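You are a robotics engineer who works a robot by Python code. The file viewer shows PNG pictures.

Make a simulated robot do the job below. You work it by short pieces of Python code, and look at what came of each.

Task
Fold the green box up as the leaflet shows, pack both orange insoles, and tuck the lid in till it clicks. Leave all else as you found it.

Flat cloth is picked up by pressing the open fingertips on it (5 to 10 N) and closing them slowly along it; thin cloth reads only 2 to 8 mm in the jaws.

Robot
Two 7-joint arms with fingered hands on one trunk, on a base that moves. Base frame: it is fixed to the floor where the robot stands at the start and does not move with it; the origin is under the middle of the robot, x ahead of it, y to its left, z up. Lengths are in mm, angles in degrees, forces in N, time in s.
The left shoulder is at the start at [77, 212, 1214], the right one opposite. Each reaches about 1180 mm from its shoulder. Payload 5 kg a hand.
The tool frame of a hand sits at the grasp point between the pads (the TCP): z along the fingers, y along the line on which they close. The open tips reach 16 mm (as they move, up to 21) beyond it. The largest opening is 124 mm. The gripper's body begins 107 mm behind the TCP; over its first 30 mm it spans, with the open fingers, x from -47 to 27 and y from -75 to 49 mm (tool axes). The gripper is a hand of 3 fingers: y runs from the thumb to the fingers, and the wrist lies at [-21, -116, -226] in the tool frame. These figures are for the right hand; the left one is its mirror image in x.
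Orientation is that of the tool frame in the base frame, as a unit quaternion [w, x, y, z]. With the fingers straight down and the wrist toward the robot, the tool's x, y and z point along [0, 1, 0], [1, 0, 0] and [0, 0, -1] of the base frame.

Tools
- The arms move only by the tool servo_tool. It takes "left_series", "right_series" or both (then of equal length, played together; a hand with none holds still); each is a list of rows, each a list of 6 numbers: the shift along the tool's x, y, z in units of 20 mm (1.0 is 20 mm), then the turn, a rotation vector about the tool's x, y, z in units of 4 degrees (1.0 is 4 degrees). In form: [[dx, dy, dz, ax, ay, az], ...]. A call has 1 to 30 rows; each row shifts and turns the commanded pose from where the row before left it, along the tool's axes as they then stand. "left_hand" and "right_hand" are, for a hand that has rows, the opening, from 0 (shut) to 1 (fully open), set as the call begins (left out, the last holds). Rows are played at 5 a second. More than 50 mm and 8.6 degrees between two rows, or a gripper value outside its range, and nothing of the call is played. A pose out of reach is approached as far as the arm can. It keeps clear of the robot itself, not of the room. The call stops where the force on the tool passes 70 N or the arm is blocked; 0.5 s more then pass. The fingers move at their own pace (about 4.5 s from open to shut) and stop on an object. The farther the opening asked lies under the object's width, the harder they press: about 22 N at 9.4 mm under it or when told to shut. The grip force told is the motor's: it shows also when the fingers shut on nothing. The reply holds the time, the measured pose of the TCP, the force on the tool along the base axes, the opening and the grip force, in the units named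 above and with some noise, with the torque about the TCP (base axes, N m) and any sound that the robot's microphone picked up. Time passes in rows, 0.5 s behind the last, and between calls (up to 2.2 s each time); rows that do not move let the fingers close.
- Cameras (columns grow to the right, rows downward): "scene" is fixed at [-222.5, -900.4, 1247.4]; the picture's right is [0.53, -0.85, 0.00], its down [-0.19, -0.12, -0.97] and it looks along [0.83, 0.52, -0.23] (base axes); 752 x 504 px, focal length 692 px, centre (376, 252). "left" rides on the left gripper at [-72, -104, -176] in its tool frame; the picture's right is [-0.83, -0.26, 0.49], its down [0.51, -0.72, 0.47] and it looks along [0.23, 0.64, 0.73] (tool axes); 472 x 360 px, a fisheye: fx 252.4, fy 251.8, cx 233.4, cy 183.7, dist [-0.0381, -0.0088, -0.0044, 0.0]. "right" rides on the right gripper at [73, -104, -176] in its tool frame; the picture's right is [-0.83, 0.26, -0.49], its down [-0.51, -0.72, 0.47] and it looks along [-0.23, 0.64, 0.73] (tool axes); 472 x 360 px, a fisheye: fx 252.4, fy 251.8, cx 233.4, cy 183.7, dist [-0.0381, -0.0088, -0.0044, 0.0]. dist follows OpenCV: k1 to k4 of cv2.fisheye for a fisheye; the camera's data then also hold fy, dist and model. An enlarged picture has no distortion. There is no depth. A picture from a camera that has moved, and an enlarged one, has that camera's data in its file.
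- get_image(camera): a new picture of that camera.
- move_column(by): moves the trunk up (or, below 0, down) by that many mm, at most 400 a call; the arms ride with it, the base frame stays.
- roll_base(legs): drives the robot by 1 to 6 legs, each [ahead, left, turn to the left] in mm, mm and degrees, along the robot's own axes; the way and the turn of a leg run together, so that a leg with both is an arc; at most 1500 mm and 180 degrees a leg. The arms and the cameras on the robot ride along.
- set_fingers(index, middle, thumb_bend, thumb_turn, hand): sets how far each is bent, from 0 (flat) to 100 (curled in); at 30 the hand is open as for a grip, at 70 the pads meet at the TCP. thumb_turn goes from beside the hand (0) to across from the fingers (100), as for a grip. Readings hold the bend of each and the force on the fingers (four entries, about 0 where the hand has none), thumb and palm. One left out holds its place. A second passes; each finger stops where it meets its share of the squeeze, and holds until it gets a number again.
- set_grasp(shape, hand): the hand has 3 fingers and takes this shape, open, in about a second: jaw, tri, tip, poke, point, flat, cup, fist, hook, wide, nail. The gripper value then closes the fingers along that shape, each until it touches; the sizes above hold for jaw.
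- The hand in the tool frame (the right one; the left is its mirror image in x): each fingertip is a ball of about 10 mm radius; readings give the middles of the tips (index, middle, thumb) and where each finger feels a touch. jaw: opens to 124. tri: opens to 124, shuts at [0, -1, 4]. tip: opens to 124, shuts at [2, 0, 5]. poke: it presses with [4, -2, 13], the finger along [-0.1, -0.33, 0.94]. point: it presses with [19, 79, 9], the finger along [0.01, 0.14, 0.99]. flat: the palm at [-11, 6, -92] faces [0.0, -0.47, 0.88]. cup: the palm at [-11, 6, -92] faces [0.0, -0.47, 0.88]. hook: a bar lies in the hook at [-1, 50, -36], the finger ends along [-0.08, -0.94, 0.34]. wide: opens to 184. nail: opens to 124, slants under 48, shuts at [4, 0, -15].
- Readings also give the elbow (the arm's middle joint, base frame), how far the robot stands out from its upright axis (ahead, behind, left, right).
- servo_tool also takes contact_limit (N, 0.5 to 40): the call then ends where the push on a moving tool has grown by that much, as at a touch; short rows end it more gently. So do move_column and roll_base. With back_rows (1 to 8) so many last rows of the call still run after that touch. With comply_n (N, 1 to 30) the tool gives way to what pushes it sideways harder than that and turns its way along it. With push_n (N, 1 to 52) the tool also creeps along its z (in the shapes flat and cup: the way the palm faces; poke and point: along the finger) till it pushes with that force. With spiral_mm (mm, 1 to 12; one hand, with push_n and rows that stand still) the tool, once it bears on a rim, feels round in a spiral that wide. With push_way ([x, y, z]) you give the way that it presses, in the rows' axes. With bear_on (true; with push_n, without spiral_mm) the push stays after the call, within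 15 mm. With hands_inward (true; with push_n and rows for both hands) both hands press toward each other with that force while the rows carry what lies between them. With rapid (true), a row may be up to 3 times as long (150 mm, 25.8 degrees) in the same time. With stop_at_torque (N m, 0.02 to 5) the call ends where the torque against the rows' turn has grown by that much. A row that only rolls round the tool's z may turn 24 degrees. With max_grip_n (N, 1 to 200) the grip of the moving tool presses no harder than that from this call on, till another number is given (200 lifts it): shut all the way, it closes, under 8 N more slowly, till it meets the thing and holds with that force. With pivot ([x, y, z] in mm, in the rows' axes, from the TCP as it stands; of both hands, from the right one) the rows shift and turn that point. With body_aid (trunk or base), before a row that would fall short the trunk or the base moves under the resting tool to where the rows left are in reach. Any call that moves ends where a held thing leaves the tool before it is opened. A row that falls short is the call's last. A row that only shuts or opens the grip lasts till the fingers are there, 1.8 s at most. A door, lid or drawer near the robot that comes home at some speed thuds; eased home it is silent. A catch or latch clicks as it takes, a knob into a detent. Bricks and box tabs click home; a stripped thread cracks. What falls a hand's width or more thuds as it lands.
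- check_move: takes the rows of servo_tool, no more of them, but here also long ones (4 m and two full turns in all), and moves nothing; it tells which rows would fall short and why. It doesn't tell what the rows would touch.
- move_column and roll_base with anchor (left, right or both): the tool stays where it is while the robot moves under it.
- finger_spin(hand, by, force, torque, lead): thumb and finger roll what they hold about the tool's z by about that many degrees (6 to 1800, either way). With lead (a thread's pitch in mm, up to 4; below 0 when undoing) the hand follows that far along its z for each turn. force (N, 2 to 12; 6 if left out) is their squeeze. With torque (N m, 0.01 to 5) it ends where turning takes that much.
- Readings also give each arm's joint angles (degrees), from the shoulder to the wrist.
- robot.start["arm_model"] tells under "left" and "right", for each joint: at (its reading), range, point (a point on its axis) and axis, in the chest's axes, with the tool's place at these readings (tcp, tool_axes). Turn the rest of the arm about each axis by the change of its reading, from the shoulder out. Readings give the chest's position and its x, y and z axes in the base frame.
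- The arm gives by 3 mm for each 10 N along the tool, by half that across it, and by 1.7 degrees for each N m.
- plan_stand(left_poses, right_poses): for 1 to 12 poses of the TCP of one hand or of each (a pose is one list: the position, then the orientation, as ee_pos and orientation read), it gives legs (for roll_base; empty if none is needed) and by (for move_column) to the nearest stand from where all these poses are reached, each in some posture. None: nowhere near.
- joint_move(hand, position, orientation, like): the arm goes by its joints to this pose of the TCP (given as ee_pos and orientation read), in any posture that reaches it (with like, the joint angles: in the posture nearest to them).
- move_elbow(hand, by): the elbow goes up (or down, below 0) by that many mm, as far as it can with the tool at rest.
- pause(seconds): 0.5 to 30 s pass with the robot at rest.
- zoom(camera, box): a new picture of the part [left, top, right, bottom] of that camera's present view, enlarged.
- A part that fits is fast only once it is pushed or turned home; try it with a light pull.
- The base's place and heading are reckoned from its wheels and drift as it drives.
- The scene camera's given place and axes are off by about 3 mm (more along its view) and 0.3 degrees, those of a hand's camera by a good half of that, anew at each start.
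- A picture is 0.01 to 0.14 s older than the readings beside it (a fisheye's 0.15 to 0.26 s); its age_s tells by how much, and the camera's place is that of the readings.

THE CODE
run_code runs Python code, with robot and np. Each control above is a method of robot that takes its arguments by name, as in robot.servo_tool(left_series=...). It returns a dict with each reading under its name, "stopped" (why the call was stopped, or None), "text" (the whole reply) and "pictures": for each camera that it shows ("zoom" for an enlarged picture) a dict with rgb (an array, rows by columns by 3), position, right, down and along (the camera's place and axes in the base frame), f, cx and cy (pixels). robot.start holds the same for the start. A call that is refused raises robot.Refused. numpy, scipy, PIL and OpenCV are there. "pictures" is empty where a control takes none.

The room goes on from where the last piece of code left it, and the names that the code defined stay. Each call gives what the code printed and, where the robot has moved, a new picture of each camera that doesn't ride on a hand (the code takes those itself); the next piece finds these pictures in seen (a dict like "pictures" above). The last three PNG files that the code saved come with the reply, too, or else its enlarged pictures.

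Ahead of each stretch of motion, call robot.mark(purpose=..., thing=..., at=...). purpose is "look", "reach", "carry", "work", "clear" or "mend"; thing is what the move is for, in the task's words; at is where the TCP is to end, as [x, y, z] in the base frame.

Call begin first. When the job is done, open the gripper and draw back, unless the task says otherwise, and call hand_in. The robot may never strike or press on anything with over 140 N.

Request:
begin()

```text
The code runs in /workdir/runs/start0.
time: 0.0
left_ee_pos: [775.6, 68.7, 992.3]
left_orientation: [0.0, 0.707, 0.707, 0.001]
left_ft_force: [0.2, -0.7, -0.8]
left_wrist_torque: [0.0, 0.0, 0.0]
left_gripper_width: 123.5
left_grasp_force: 0.1
left_shape: jaw
left_bend: [30.0, 30.0, 30.0, 97.0]
left_finger forces: [0.0, 0.1, 0.0, 0.0, 0.0, 0.1]
left_fingertips: [[-8.8, 70.6, 3.7], [16.2, 70.8, 5.3], [-0.3, -71.9, 1.5]]
left_joint angles: [71.8, 8.6, -22.6, 108.8, 10.8, -110.4, 25.8]
left_elbow: [421.7, 270.0, 889.3]
right_ee_pos: [493.6, -498.4, 1038.8]
right_orientation: [0.0, 0.707, 0.708, 0.001]
right_ft_force: [0.2, 0.4, 0.3]
right_wrist_torque: [-0.01, 0.01, 0.0]
right_gripper_width: 123.6
right_grasp_force: 0.2
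right_shape: jaw
right_bend: [30.0, 30.0, 30.0, 97.0]
right_finger forces: [0.0, 0.1, 0.0, 0.0, 0.0, 0.1]
right_fingertips: [[8.7, 70.6, 3.6], [-16.0, 71.7, 5.0], [-0.2, -72.2, 1.9]]
right_joint angles: [31.0, 146.7, -37.8, 133.2, 66.8, -0.2, 64.5]
right_elbow: [93.1, -493.0, 1603.6]
trunk travel left (down, up): [-409.0, 154.0]
robot x, y, heading: [1.4, 2.1, 0.2]
stands out: [871.0, 268.0, 346.0, 615.0]
chest position: [58.8, 0.4, 1223.1]
chest axes: [[0.874, 0.0, -0.4859], [0.0, 1.0, 0.0], [0.4859, 0.0, 0.874]]
at 0 s; pictures: scene
```

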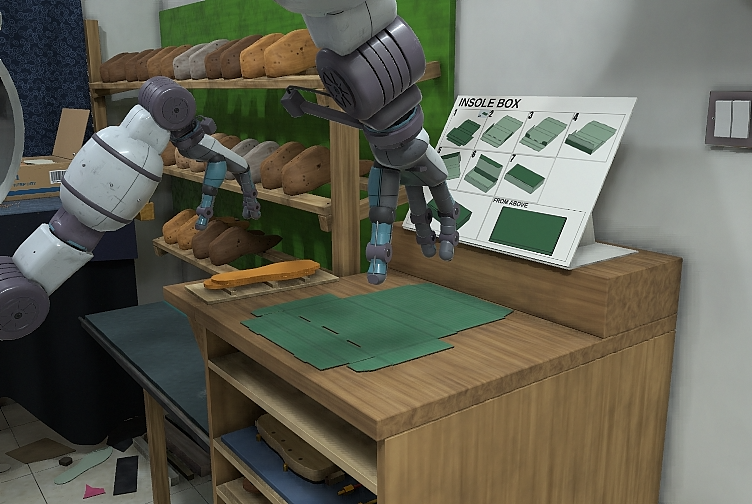

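```python
from PIL import Image
import cv2, json
def save(p,name):
    Image.fromarray(np.asarray(p['rgb']).astype(np.uint8)).save(name)
r=robot.zoom(camera='scene',box=[400,80,650,280]); save(r['pictures']['zoom'],'a.png'); print({k:v for k,v in r['pictures']['zoom'].items() if k!='rgb'}, r['pictures']['zoom']['rgb'].shape)
r=robot.zoom(camera='scene',box=[220,240,530,390]); save(r['pictures']['zoom'],'b.png')
r=robot.get_image(camera='left'); save(r['pictures']['left'],'c.png')
print(robot.start.keys())
print(robot.start['arm_model'])
```

```text
{'position': array([-222.5, -900.4, 1247.4]), 'right': array([ 0.5312, -0.8472,  0.    ]), 'down': array([-0.1907, -0.1195, -0.9744]), 'along': array([ 0.8255,  0.5176, -0.225 ]), 'f': 1744.8, 'cx': 0.5, 'cy': 433.4, 'age_s': 0.062} (504, 752, 3)
dict_keys(['stopped', 'text', 'time', 'left_ee_pos', 'left_orientation', 'left_ft_force', 'left_wrist_torque', 'left_gripper_width', 'left_grasp_force', 'left_shape', 'left_bend', 'left_finger forces', 'left_fingertips', 'left_joint angles', 'left_elbow', 'right_ee_pos', 'right_orientation', 'right_ft_force', 'right_wrist_torque', 'right_gripper_width', 'right_grasp_force', 'right_shape', 'right_bend', 'right_finger forces', 'right_fingertips', 'right_joint angles', 'right_elbow', 'trunk travel left (down, up)', 'robot x, y, heading', 'stands out', 'chest position', 'chest axes', 'pictures', 'arm_model'])
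{'left': {'at': [71.76, 8.61, -22.62, 108.77, 10.81, -110.43, 25.83], 'range': [[-66.0, 170.0], [-23.0, 147.0], [-147.0, 147.0], [2.0, 144.0], [-164.0, 164.0], [-115.0, 115.0], [-172.0, 172.0]], 'point': [[20.0, 127.9, 0.0], [20.0, 211.7, 0.0], [154.8, 233.2, -44.4], [481.6, 269.7, -117.2], [520.7, 212.7, 11.2], [527.7, 90.1, 285.2], [577.9, 90.1, 262.9]], 'axis': [[0.0, -1.0, 0.0], [0.3129, 0.0, 0.9498], [-0.9391, -0.1498, 0.3094], [0.0109, -0.9126, -0.4086], [-0.0231, 0.4083, -0.9125], [-0.1767, -0.9001, -0.3983], [-0.914, 0.0, 0.4057]], 'slides': [False, False, False, False, False, False, False], 'tcp': [738.4, 68.8, 144.3], 'tool_axes': [[-0.0001, 1.0, 0.0], [0.874, 0.0001, 0.4858], [0.4858, 0.0, -0.874]]}, 'right': {'at': [31.05, 146.68, -37.83, 133.16, 66.8, -0.17, 64.51], 'range': [[-66.0, 170.0], [-23.0, 147.0], [-147.0, 147.0], [2.0, 144.0], [-164.0, 164.0], [-115.0, 115.0], [-172.0, 172.0]], 'point': [[20.0, -128.0, 0.0], [20.0, -211.7, 0.0], [-41.9, -290.6, 102.7], [-155.7, -493.0, 346.7], [-16.7, -519.7, 311.4], [258.1, -519.1, 190.4], [308.4, -519.1, 168.2]], 'axis': [[0.0, -1.0, 0.0], [-0.8567, 0.0, -0.5158], [-0.431, -0.5494, 0.7159], [0.3016, 0.66, 0.6881], [0.9152, 0.002, -0.403], [0.3645, -0.4305, 0.8257], [0.9147, -0.0007, -0.4042]], 'slides': [False, False, False, False, False, False, False], 'tcp': [469.1, -497.9, 49.9], 'tool_axes': [[0.0007, 1.0, -0.0001], [0.8733, -0.0005, 0.4873], [0.4873, -0.0004, -0.8733]]}}
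at 0 s; pictures: a.png, b.png, c.png
```

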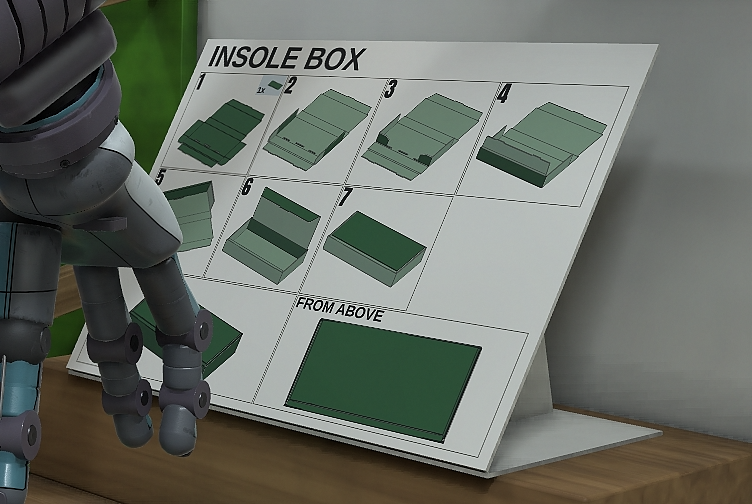

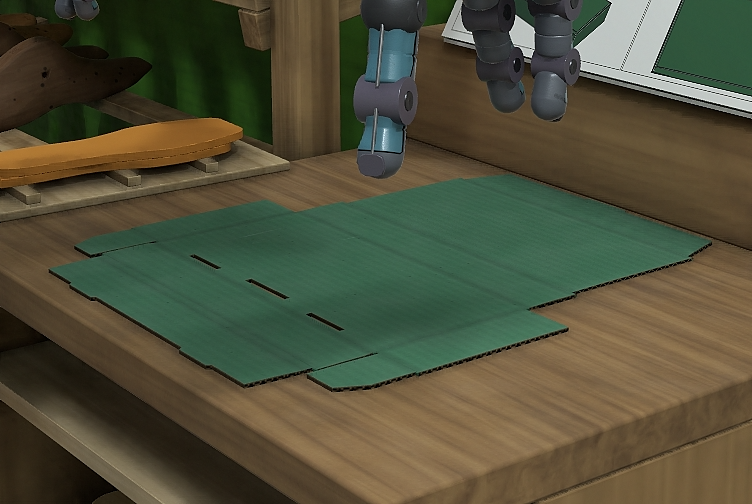

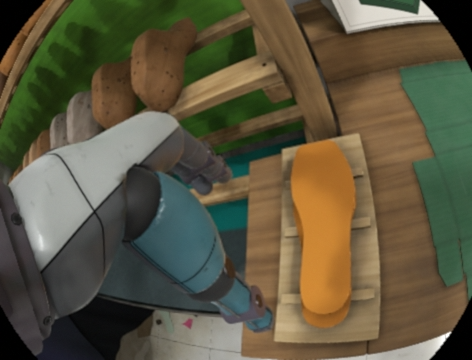

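```python
r=robot.zoom(camera='scene',box=[440,100,540,165]); save(r['pictures']['zoom'],'a.png')
r=robot.zoom(camera='scene',box=[520,100,630,170]); save(r['pictures']['zoom'],'b.png')
r=robot.get_image(camera='right'); R0=r['pictures']['right']; save(r['pictures']['right'],'c.png')
print({k:v for k,v in R0.items() if k!='rgb'})
```

```text
{'position': array([ 388.9, -426.1, 1216.8]), 'right': array([ 0.2609, -0.8299,  0.4931]), 'down': array([-0.7221, -0.5067, -0.471 ]), 'along': array([ 0.6408, -0.2332, -0.7314]), 'f': 252.4, 'cx': 233.4, 'cy': 183.7, 'fy': 251.8, 'dist': array([-0.0381, -0.0088, -0.0044,  0.    ]), 'model': 'fisheye', 'age_s': 0.197}
at 0 s; pictures: a.png, b.png, c.png
```

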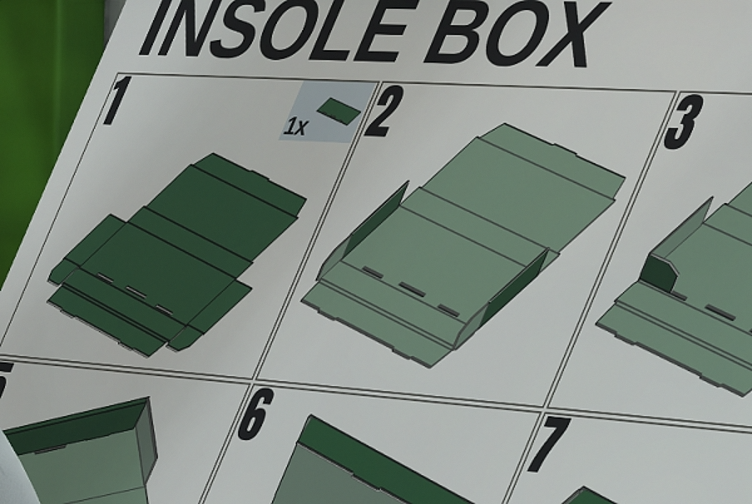

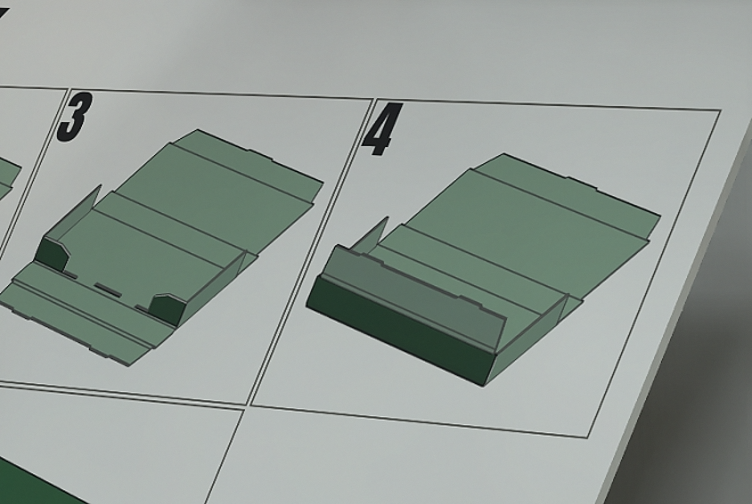

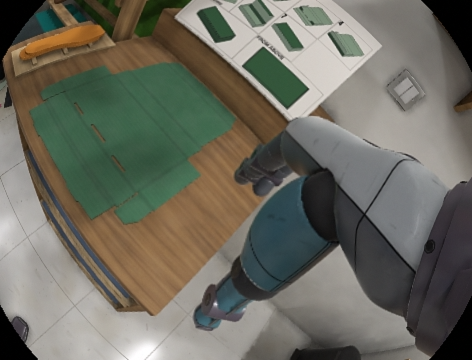

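```python
r=robot.zoom(camera='scene',box=[430,140,560,205]); save(r['pictures']['zoom'],'a.png')
r=robot.zoom(camera='right',box=[20,50,250,235]); ZR=r['pictures']['zoom']; save(ZR,'b.png'); print({k:v for k,v in ZR.items() if k!='rgb'}, ZR['rgb'].shape)
r=robot.zoom(camera='right',box=[170,0,390,120]); save(r['pictures']['zoom'],'c.png')
```

```text
{'position': array([ 388.9, -426.1, 1216.8]), 'right': array([ 0.2609, -0.8299,  0.4931]), 'down': array([-0.7221, -0.5067, -0.471 ]), 'along': array([ 0.6408, -0.2332, -0.7314]), 'f': 295.8, 'cx': 449.9, 'cy': 333.0, 'age_s': 0.197} (472, 472, 3)
at 0 s; pictures: a.png, b.png, c.png
```

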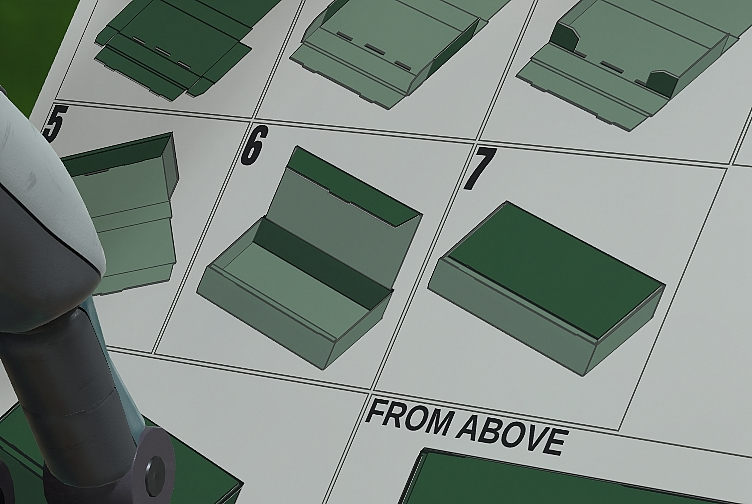

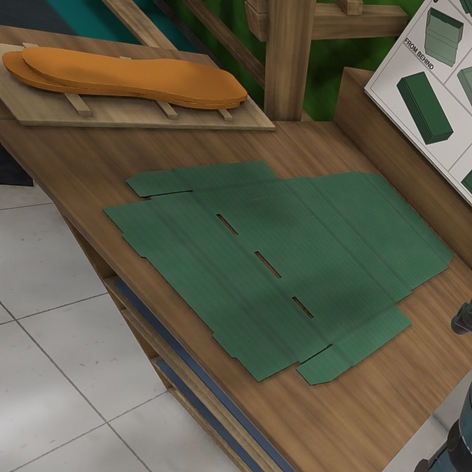

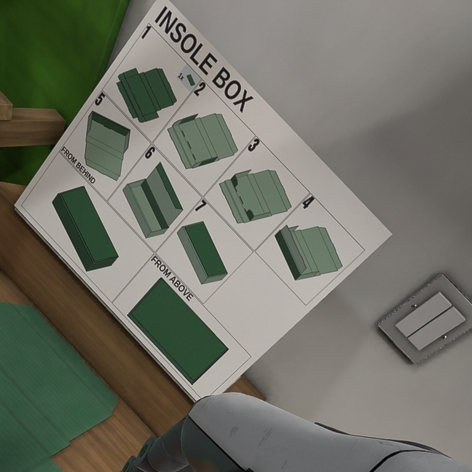

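```python
def ray(p,u,v):
    if p.get('model')=='fisheye':
        K=np.array([[p['f'],0,p['cx']],[0,p['fy'],p['cy']],[0,0,1.]])
        x,y=cv2.fisheye.undistortPoints(np.array([[[u,v]]],float),K,np.array(p['dist'],float))[0,0]
    else:
        x=(u-p['cx'])/p['f']; y=(v-p['cy'])/p.get('fy',p['f'])
    d=np.array(p['right'])*x+np.array(p['down'])*y+np.array(p['along'])
    return np.array(p['position'],float),d/np.linalg.norm(d)
def proj(p,X):
    X=np.atleast_2d(np.array(X,float))-np.array(p['position'])
    c=np.stack([X@p['right'],X@p['down'],X@p['along']],1)
    if p.get('model')=='fisheye':
        r=np.hypot(c[:,0],c[:,1]); th=np.arctan2(r,c[:,2]); k=p['dist']
        td=th*(1+k[0]*th**2+k[1]*th**4+k[2]*th**6+k[3]*th**8)
        r=np.maximum(r,1e-9)
        return np.stack([p['cx']+p['f']*td*c[:,0]/r,p['cy']+p['fy']*td*c[:,1]/r],1)
    return np.stack([p['cx']+p['f']*c[:,0]/c[:,2],p['cy']+p.get('fy',p['f'])*c[:,1]/c[:,2]],1)
def onz(p,u,v,z):
    o,d=ray(p,u,v); return o+d*(z-o[2])/d[2]
def tri(*obs):
    A=np.zeros((3,3));b=np.zeros(3);rs=[]
    for p,u,v in obs:
        o,d=ray(p,u,v);M=np.eye(3)-np.outer(d,d);A+=M;b+=M@o;rs.append((o,M))
    X=np.linalg.solve(A,b)
    return X,[round(float(np.linalg.norm(M@(X-o))),1) for o,M in rs]
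def Z(cam,box,name=None):
    p=robot.zoom(camera=cam,box=[int(b) for b in box])['pictures']['zoom']
    if name: save(p,name)
    return p
np.set_printoptions(precision=1,suppress=True,linewidth=150)
p=Z('right',[185,0,255,35],'a.png')
p=Z('scene',[455,150,515,195],'b.png')
p=Z('scene',[470,110,525,155],'c.png')
```

```text
at 0 s; pictures: a.png, b.png, c.png
```

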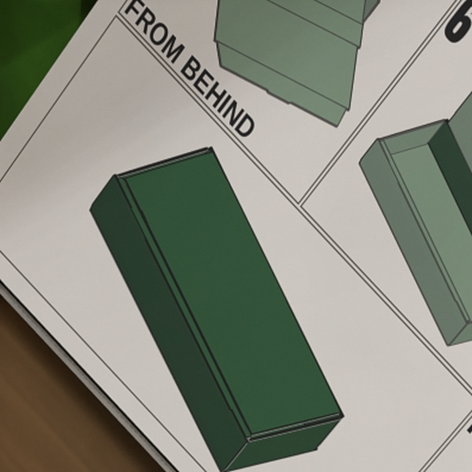

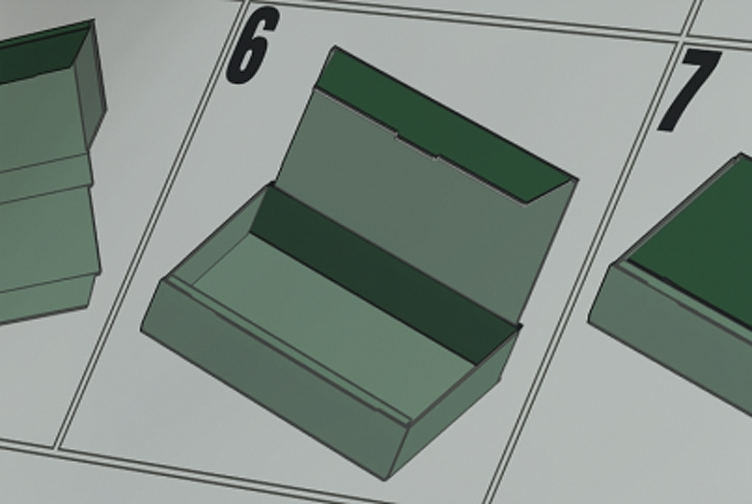

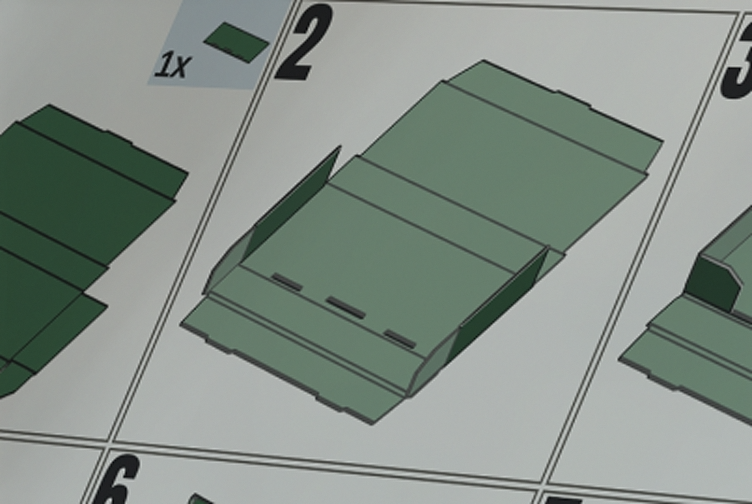

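```python
S1=Z('scene',[230,290,360,377],'a.png')
S2=Z('scene',[330,300,460,387],'b.png')
S3=Z('scene',[390,265,520,352],'c.png')
```

```text
at 0 s; pictures: a.png, b.png, c.png
```

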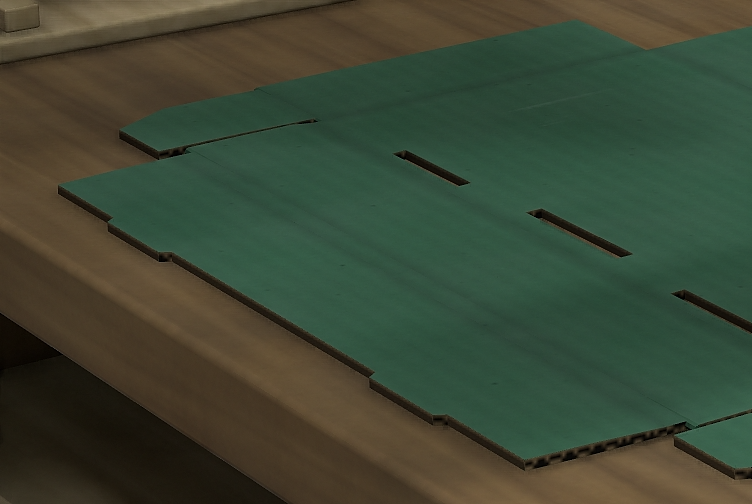

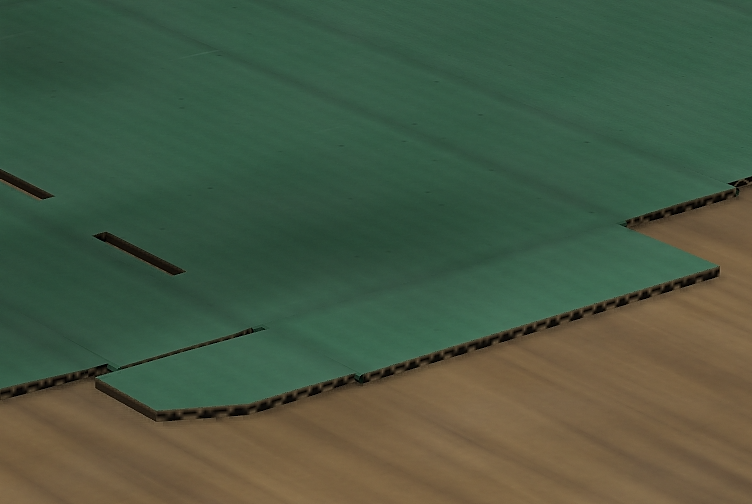

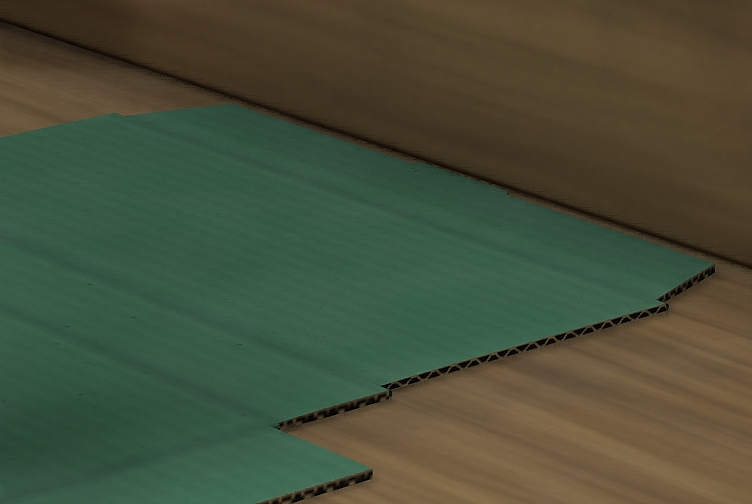

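```python
Q1=Z('right',[20,60,130,160],'a.png')
Q2=Z('right',[75,130,205,235],'b.png')
Q3=Z('right',[110,50,245,175],'c.png')
```

```text
at 0 s; pictures: a.png, b.png, c.png
```

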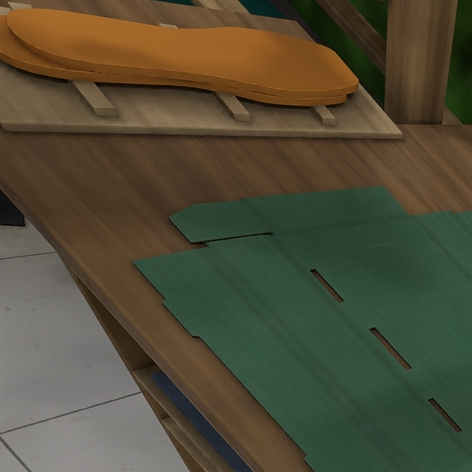

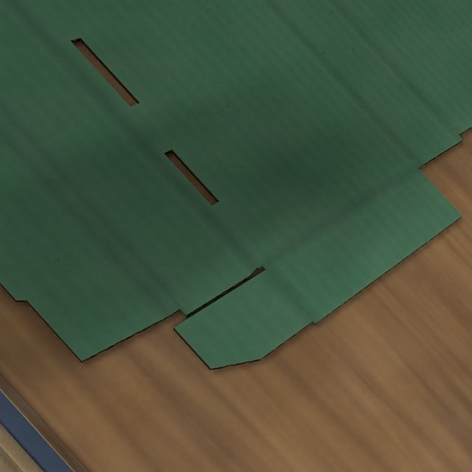

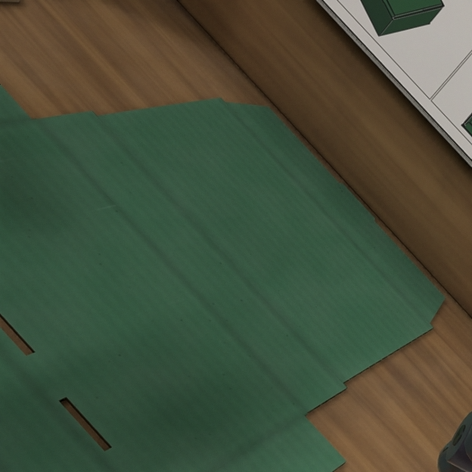

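```python
pts={'inner_FL':((S1,58,186),(Q1,133,262)),
'inner_FR':((S1,526,460),(Q2,82,360)),
'Lside_back_out':((S1,577,20),(Q1,383,185)),
'Lear_tip':((S1,119,130),(Q1,169,216)),
'Rside_back_out':((S2,719,267),(Q2,461,216)),
'Rear_tip_in':((S2,95,378),(Q2,173,327)),
'Rear_tip_out':((S2,157,411),(Q2,211,368)),
'tuck_R':((S3,714,265),(Q3,446,296)),
'tuck_L':((S3,237,103),(Q3,269,107)),
'lid_L':((S3,114,113),(Q3,221,98)),
'lid_R':((S3,668,304),(Q3,433,328)),
}
for k,v in pts.items(): print(k,*tri(*v))
L0=robot.get_image(camera='left')['pictures']['left']
print({k:v for k,v in L0.items() if k!='rgb'})
QL=Z('left',[260,110,472,350],'a.png')
QL2=Z('left',[380,50,472,300],'b.png')
```

```text
inner_FL [ 583.2 -132.   875.8] [2.2, 2.2]
inner_FR [ 496.6 -359.2  873.5] [0.3, 0.3]
Lside_back_out [ 780.2 -170.2  882.7] [0.1, 0.1]
Lear_tip [ 629.4 -113.4  876.8] [2.2, 2.2]
Rside_back_out [ 669.4 -476.8  874.3] [3.0, 3.0]
Rear_tip_in [ 526.8 -380.7  873.8] [0.8, 0.8]
Rear_tip_out [ 518.  -404.4  873.5] [0.9, 0.9]
tuck_R [ 872.7 -491.4  875.6] [4.0, 4.0]
tuck_L [ 937.3 -296.   882.3] [4.0, 4.0]
lid_L [ 904.5 -268.1  883.5] [2.6, 2.6]
lid_R [ 829.9 -493.2  875.3] [4.7, 4.7]
{'position': array([ 671.5,   -3.6, 1168.1]), 'right': array([-0.3, -0.8, -0.5]), 'down': array([-0.7,  0.5, -0.5]), 'along': array([ 0.6,  0.2, -0.7]), 'f': 252.4, 'cx': 233.4, 'cy': 183.7, 'fy': 251.8, 'dist': array([-0., -0., -0.,  0.]), 'model': 'fisheye', 'age_s': 0.174}
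at 0 s; pictures: a.png, b.png
```

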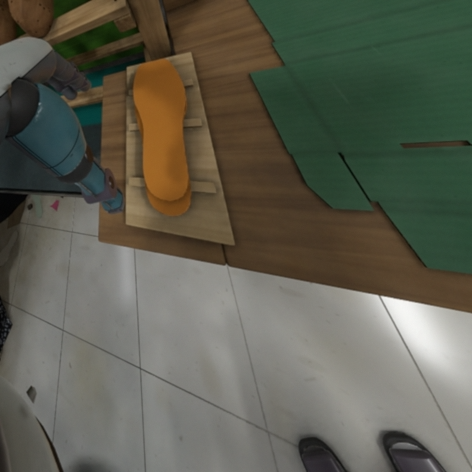

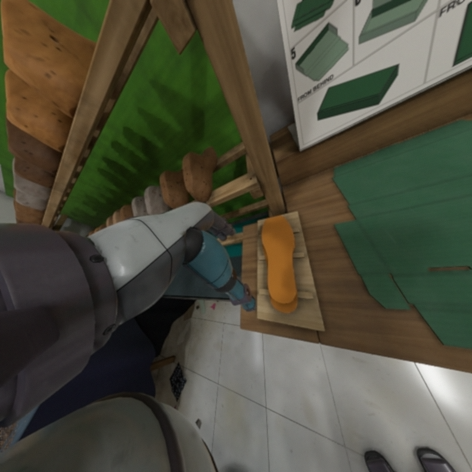

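```python
QL1=Z('left',[405,150,472,295],'a.png')
QL2=Z('left',[395,55,472,170],'b.png')
QL3=Z('left',[270,130,385,345],'c.png')
for q in (QL1,QL2,QL3): print(q['f'],q['cx'],q['cy'])
```

```text
199.5 44.1 44.1
227.0 -15.0 486.6
392.3 32.1 99.4
at 0 s; pictures: a.png, b.png, c.png
```

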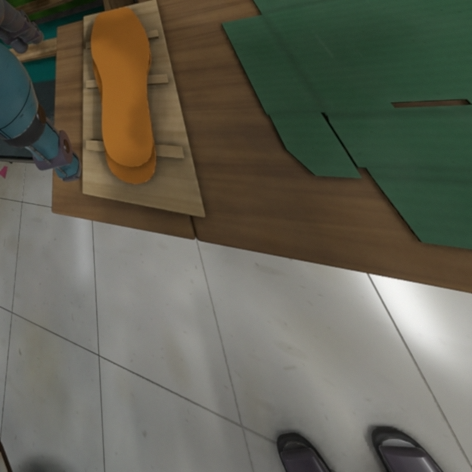

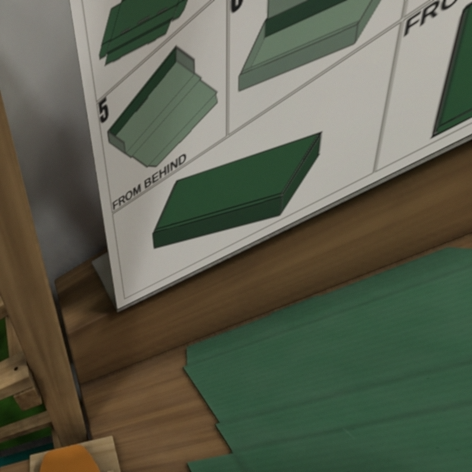

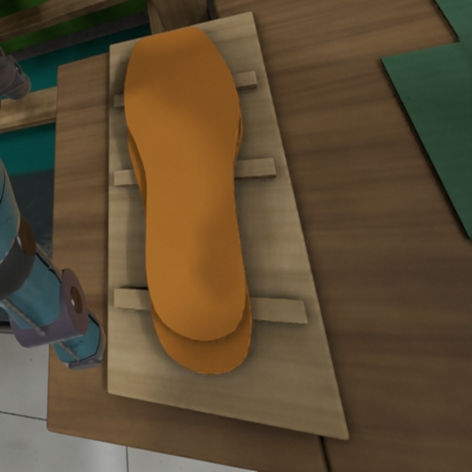

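```python
from scipy.optimize import least_squares
from scipy.spatial.transform import Rotation as Rot
S4=Z('scene',[180,240,345,350],'a.png')
obs={'inner_FL':[('s',S1,58,186),('r',Q1,133,262),('l',QL1,421,240)],
'inner_FR':[('s',S1,526,460),('r',Q2,82,360)],
'Lside_back_out':[('s',S1,577,20),('r',Q1,383,185),('l',QL1,221,23),('l',QL3,381,58)],
'Lear_tip':[('s',S1,119,130),('r',Q1,169,216),('l',QL1,317,176)],
'Rside_back_out':[('s',S2,719,267),('r',Q2,461,216)],
'Rear_tip_in':[('s',S2,95,378),('r',Q2,173,327)],
'Rear_tip_out':[('s',S2,157,411),('r',Q2,211,368)],
'tuck_R':[('s',S3,714,265),('r',Q3,446,296)],
'tuck_L':[('s',S3,237,103),('r',Q3,269,107),('l',QL2,186,346)],
'lid_L':[('s',S3,114,113),('r',Q3,221,98),('l',QL2,183,367)],
'lid_R':[('s',S3,668,304),('r',Q3,433,328)],
}
def adj(p,c):
    q=dict(p); R=Rot.from_rotvec(np.radians(c[3:6])).as_matrix()
    q['position']=np.array(p['position'])+c[:3]
    for k in('right','down','along'): q[k]=R@np.array(p[k])
    return q
names=list(obs)
def res(x):
    C={'s':x[0:6],'r':x[6:12],'l':x[12:18]}; z=x[18]; out=[]
    for i,n in enumerate(names):
        X=[x[19+2*i],x[20+2*i],z]
        for c,p,u,v in obs[n]:
            out+=list((proj(adj(p,C[c]),X)[0]-[u,v])/1.2)
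    out+=list(x[0:3]/3)+list(x[3:6]/0.3)+list(x[6:9]/1.8)+list(x[9:12]/0.2)+list(x[12:15]/1.8)+list(x[15:18]/0.2)
    return np.array(out)
x0=np.concatenate([np.zeros(18),[876]]+[onz(*obs[n][1][1:],876)[:2] for n in names])
s=least_squares(res,x0); x=s.x
np.set_printoptions(precision=2)
print(x[:18].reshape(3,6),x[18],s.cost, np.sqrt(np.linalg.inv(s.jac.T@s.jac)[18,18]))
for i,n in enumerate(names): print(n,x[19+2*i:21+2*i])
print(s.fun)
CAL={'s':x[0:6],'r':x[6:12],'l':x[12:18]}; ZB=x[18]
```

```text
[[ 0.75  0.79 -1.99 -0.04  0.47 -0.14]
 [-0.96 -0.52  1.08 -0.09 -0.13  0.14]
 [ 0.7   0.24 -0.37  0.04  0.01 -0.02]] 863.011294388996 7.6809896004019995 1.7645396692563213
inner_FL [ 591.25 -122.53]
inner_FR [ 499.91 -357.47]
Lside_back_out [ 803.67 -154.52]
Lear_tip [ 638.28 -103.44]
Rside_back_out [ 677.25 -476.91]
Rear_tip_in [ 530.83 -379.29]
Rear_tip_out [ 521.71 -403.51]
tuck_R [ 885.83 -490.99]
tuck_L [ 967.94 -285.58]
lid_L [ 935.37 -255.29]
lid_R [ 843.2  -493.03]
[ 0.38 -0.63 -0.37 -0.42  0.28  0.36 -0.1   0.14  0.14 -0.11 -0.07 -0.19  0.08  0.44  0.32  0.03 -0.23 -0.01 -0.09  0.3  -0.46  1.36 -0.57 -0.82
 -0.08  0.1   0.22 -0.12 -0.06 -0.13  0.1   0.1   0.06  0.2  -0.12 -0.16  0.15 -0.69 -0.73  0.89 -0.24  0.45  0.98 -0.76  0.2   0.35  0.22  0.26
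 -0.35 -0.49  0.22  0.14 -0.18  0.26  0.67 -0.36  0.25  0.26 -0.66 -0.12  1.57 -0.46 -0.54 -0.29  0.6  -0.45 -0.67  0.72  0.39  0.13 -0.2   0.22
  0.07 -0.12]
at 0 s; pictures: a.png
```

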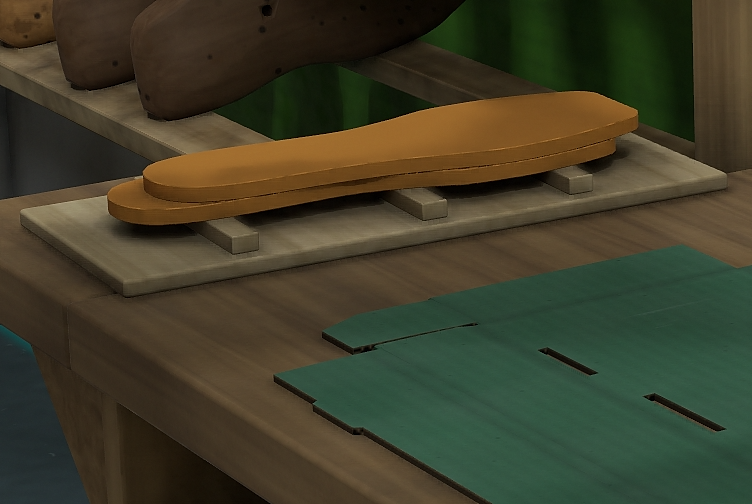

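```python
P={n:x[19+2*i:21+2*i] for i,n in enumerate(names)}
for a,b in(('inner_FL','inner_FR'),('Lside_back_out','Rside_back_out'),('tuck_L','tuck_R'),('lid_L','lid_R'),('Lear_tip','Rear_tip_out')):
    d=P[a]-P[b]; print(a,np.linalg.norm(d),np.degrees(np.arctan2(d[1],d[0]))-90,(P[a]+P[b])/2)
TH=np.radians(-21.35)
U=np.array([np.cos(TH),np.sin(TH),0]);V=np.array([-np.sin(TH),np.cos(TH),0]);W=np.array([0,0,1.])
O=np.array([*(P['inner_FL']+P['inner_FR'])/2,0])
def rect(p,z,ur,vr,sc=2,O_=None,grid=50):
    O_=O if O_ is None else O_
    us=np.arange(ur[1],ur[0],-1/sc); vs=np.arange(vr[1],vr[0],-1/sc)
    UU,VV=np.meshgrid(us,vs,indexing='ij')
    X=O_+UU[...,None]*U+VV[...,None]*V; X[...,2]=z
    px=proj(p,X.reshape(-1,3)).reshape(*UU.shape,2).astype(np.float32)
    im=cv2.remap(np.asarray(p['rgb']).astype(np.uint8),px[...,0],px[...,1],cv2.INTER_CUBIC)
    return im
def ticks(im,ur,vr,sc,grid=50):
    im=im.copy()
    for u in range(int(np.ceil(ur[0]/grid))*grid,int(ur[1]),grid):
        r=int((ur[1]-u)*sc); cv2.line(im,(0,r),(12,r),(255,255,0),1); cv2.putText(im,str(u),(14,r+4),0,0.4,(255,255,0),1)
    for v in range(int(np.ceil(vr[0]/grid))*grid,int(vr[1]),grid):
        c=int((vr[1]-v)*sc); cv2.line(im,(c,0),(c,12),(255,255,0),1); cv2.putText(im,str(v),(c-12,24),0,0.4,(255,255,0),1)
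    return im
ur=(-40,480);vr=(-220,220);sc=2
acc=None
for q in (ZR,Q3,Q1,Q2):
    im=rect(adj(q,CAL['r']),ZB,ur,vr,sc)
    m=cv2.erode((im.sum(2)>0).astype(np.uint8),np.ones((7,7)))>0
    if acc is None: acc=im
    else: acc[m]=im[m]
acc=np.clip((acc.astype(float)-25)*2.4,0,255).astype(np.uint8)
Image.fromarray(ticks(acc,ur,vr,sc)).save('a.png')
```

```text
inner_FL 252.07291534492927 -21.24558974206296 [ 545.58 -240.  ]
Lside_back_out 346.28928039438955 -21.41272635629842 [ 740.46 -315.71]
tuck_L 221.21019720839388 -21.78748026177138 [ 926.88 -388.29]
lid_L 254.98802289731162 -21.19025192258978 [ 889.29 -374.16]
Lear_tip 321.92035858943365 -21.23043623039476 [ 580.   -253.47]
at 0 s; pictures: a.png
```

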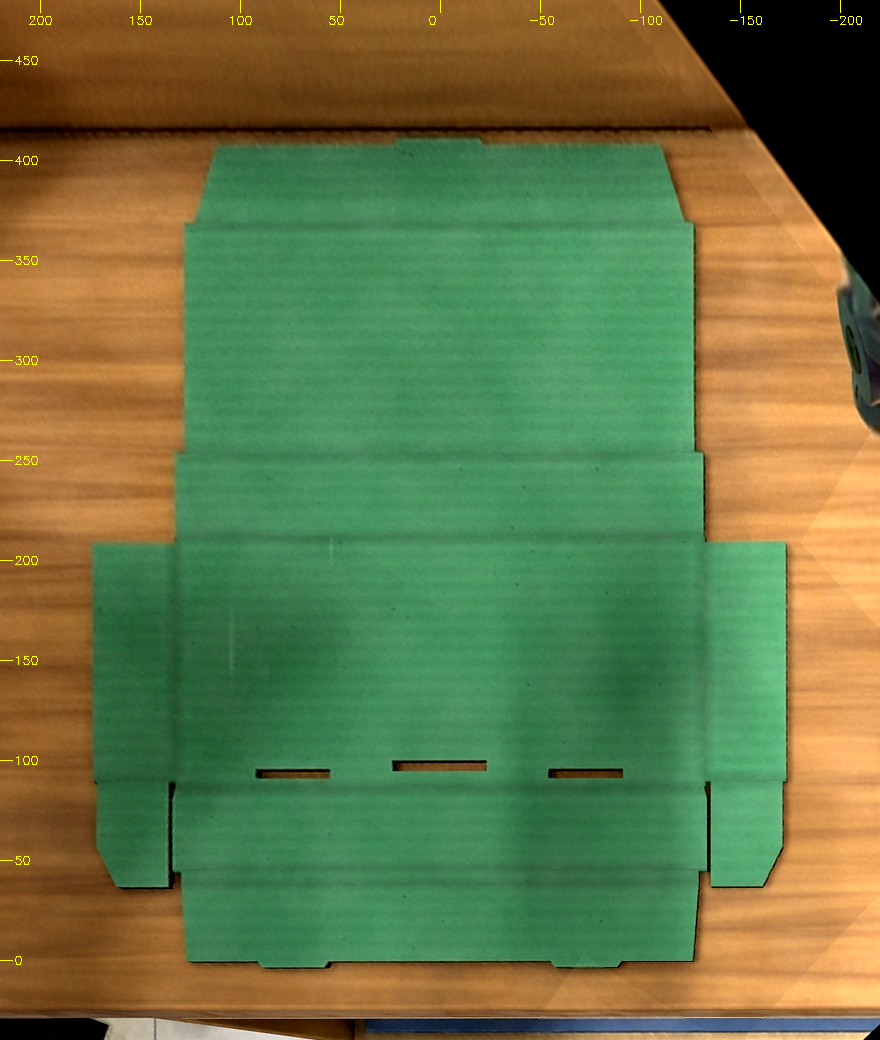

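```python
H1=Z('scene',[350,205,475,289],'a.png')
H2=Z('scene',[160,110,290,240],'b.png')
H3=Z('scene',[270,20,500,290],'c.png')
```

```text
at 0 s; pictures: a.png, b.png, c.png
```

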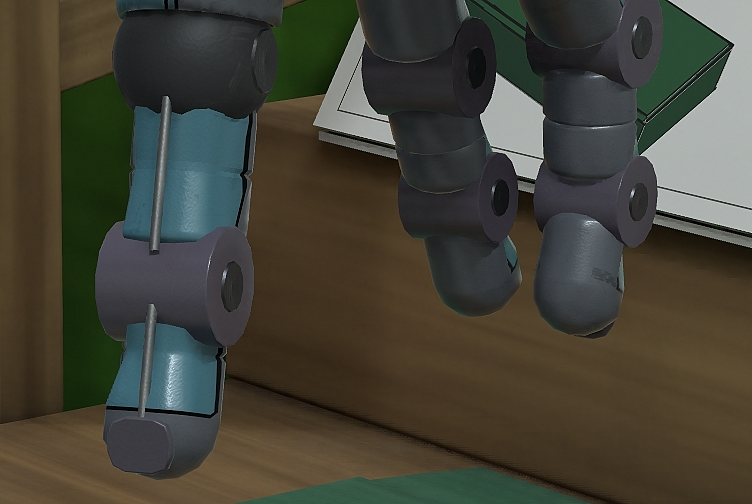

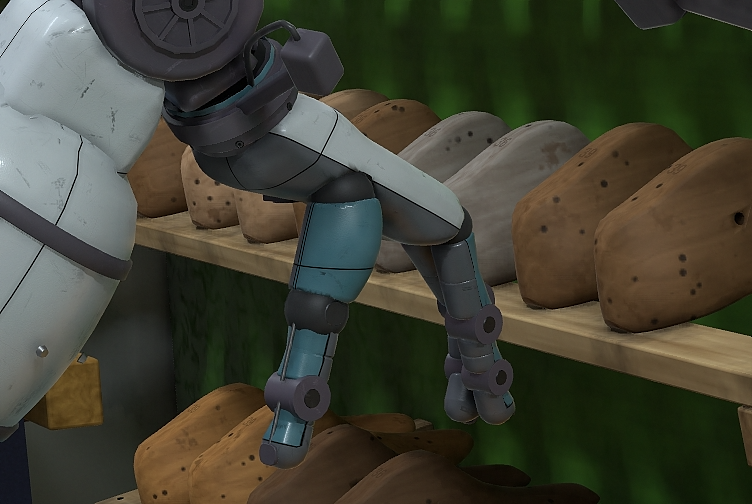

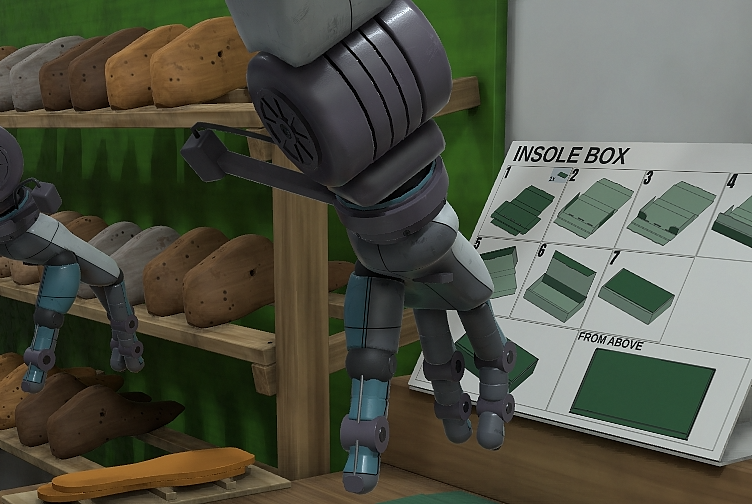

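```python
H4=Z('right',[225,135,295,205],'a.png')
H5=Z('right',[180,270,250,340],'b.png')
H6=Z('right',[170,100,400,345],'c.png')
```

```text
at 0 s; pictures: a.png, b.png, c.png
```

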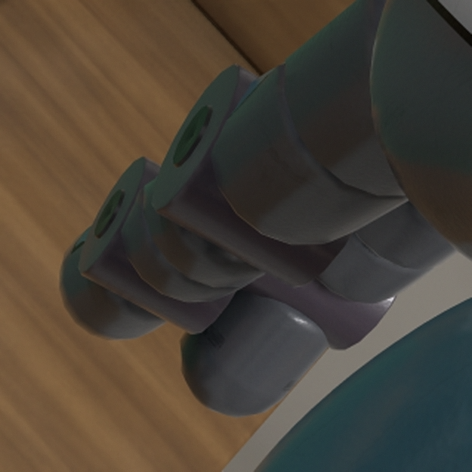

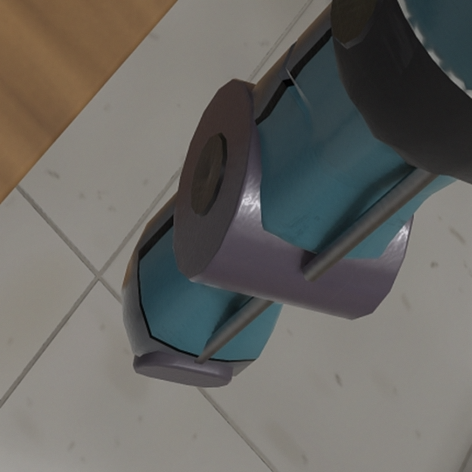

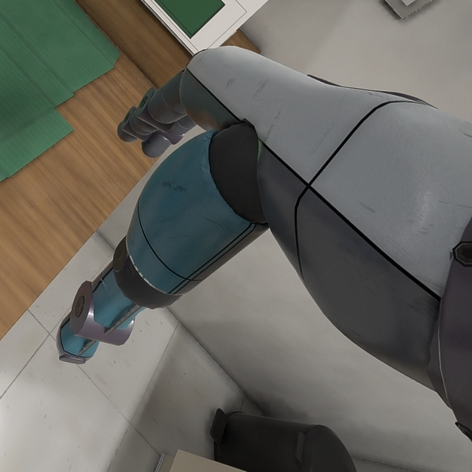

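```python
np.set_printoptions(precision=1)
def Rq(q): return Rot.from_quat([q[1],q[2],q[3],q[0]]).as_matrix()
def qR(R): q=Rot.from_matrix(R).as_quat(); return [q[3],q[0],q[1],q[2]]
st=robot.start
pR=np.array(st['right_ee_pos']);RR=Rq(st['right_orientation'])
pL=np.array(st['left_ee_pos']);RL=Rq(st['left_orientation'])
def ontoolx(p,u,v,pos,R,xx):
    o,d=ray(p,u,v);o=R.T@(o-pos);d=R.T@d; return o+d*(xx-o[0])/d[0]
h1=adj(H1,CAL['s'])
print('tips proj adj',proj(h1,pR+np.array(st['right_fingertips'])@RR.T),'raw',proj(H1,pR+np.array(st['right_fingertips'])@RR.T))
print('left',proj(adj(H2,CAL['s']),pL+np.array(st['left_fingertips'])@RL.T),proj(H2,pL+np.array(st['left_fingertips'])@RL.T))
print('H5',proj(adj(H5,CAL['r']),pR+np.array(st['right_fingertips'])@RR.T),proj(H5,pR+np.array(st['right_fingertips'])@RR.T))
print('H4',proj(adj(H4,CAL['r']),pR+np.array(st['right_fingertips'])@RR.T),proj(H4,pR+np.array(st['right_fingertips'])@RR.T))
B=np.stack([U,V,W],1)
def tob(X): return (np.array(X)-O)@B
def tow(b): return O+np.array(b,float)@B.T
S0=robot.get_image(camera='scene')['pictures']['scene']; s0=adj(S0,CAL['s'])
for n,uv in {'tableFR':(377,424),'tableFL':(164,287),'riserR':(603,339)}.items(): print(n,tob(onz(s0,*uv,860)))
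ur=(-60,330);vr=(130,430);sc=2.5
im=rect(adj(QL3,CAL['l']),886,ur,vr,sc); im2=rect(adj(Q1,CAL['r']),886,ur,vr,sc)
Image.fromarray(np.hstack([ticks(im,ur,vr,sc),ticks(im2,ur,vr,sc)])).save('a.png')
p=Z('scene',[360,255,400,290],'b.png'); H7=p
p=Z('scene',[185,205,225,235],'c.png'); H8=p
print(tob(pR),tob(pL))
```

```text
tips proj adj [[471.6 277. ]
 [575.5 296. ]
 [162.1 424.6]] raw [[476.  316.5]
 [579.6 336. ]
 [166.1 463.7]]
left [[497.5 405.3]
 [462.7 403.9]
 [289.8 444.4]] [[502.3 426.4]
 [467.6 424.8]
 [294.8 464.8]]
H5 [[ 380.8 -477.5]
 [ 470.4 -420.1]
 [ 192.8  262.3]] [[ 385.6 -479. ]
 [ 475.7 -421.6]
 [ 200.1  266.6]]
H4 [[ 105.2  275.3]
 [ 226.3  352.8]
 [-148.6 1274.2]] [[ 111.7  273.2]
 [ 233.4  350.7]
 [-138.8 1280. ]]
tableFR [ -29.9 -296.7  860. ]
tableFL [-23.3 418.9 860. ]
riserR [ 420.3 -285.3  860. ]
[  45.7 -259.6 1038.8] [101.9 371.3 992.3]
at 0 s; pictures: a.png, b.png, c.png
```

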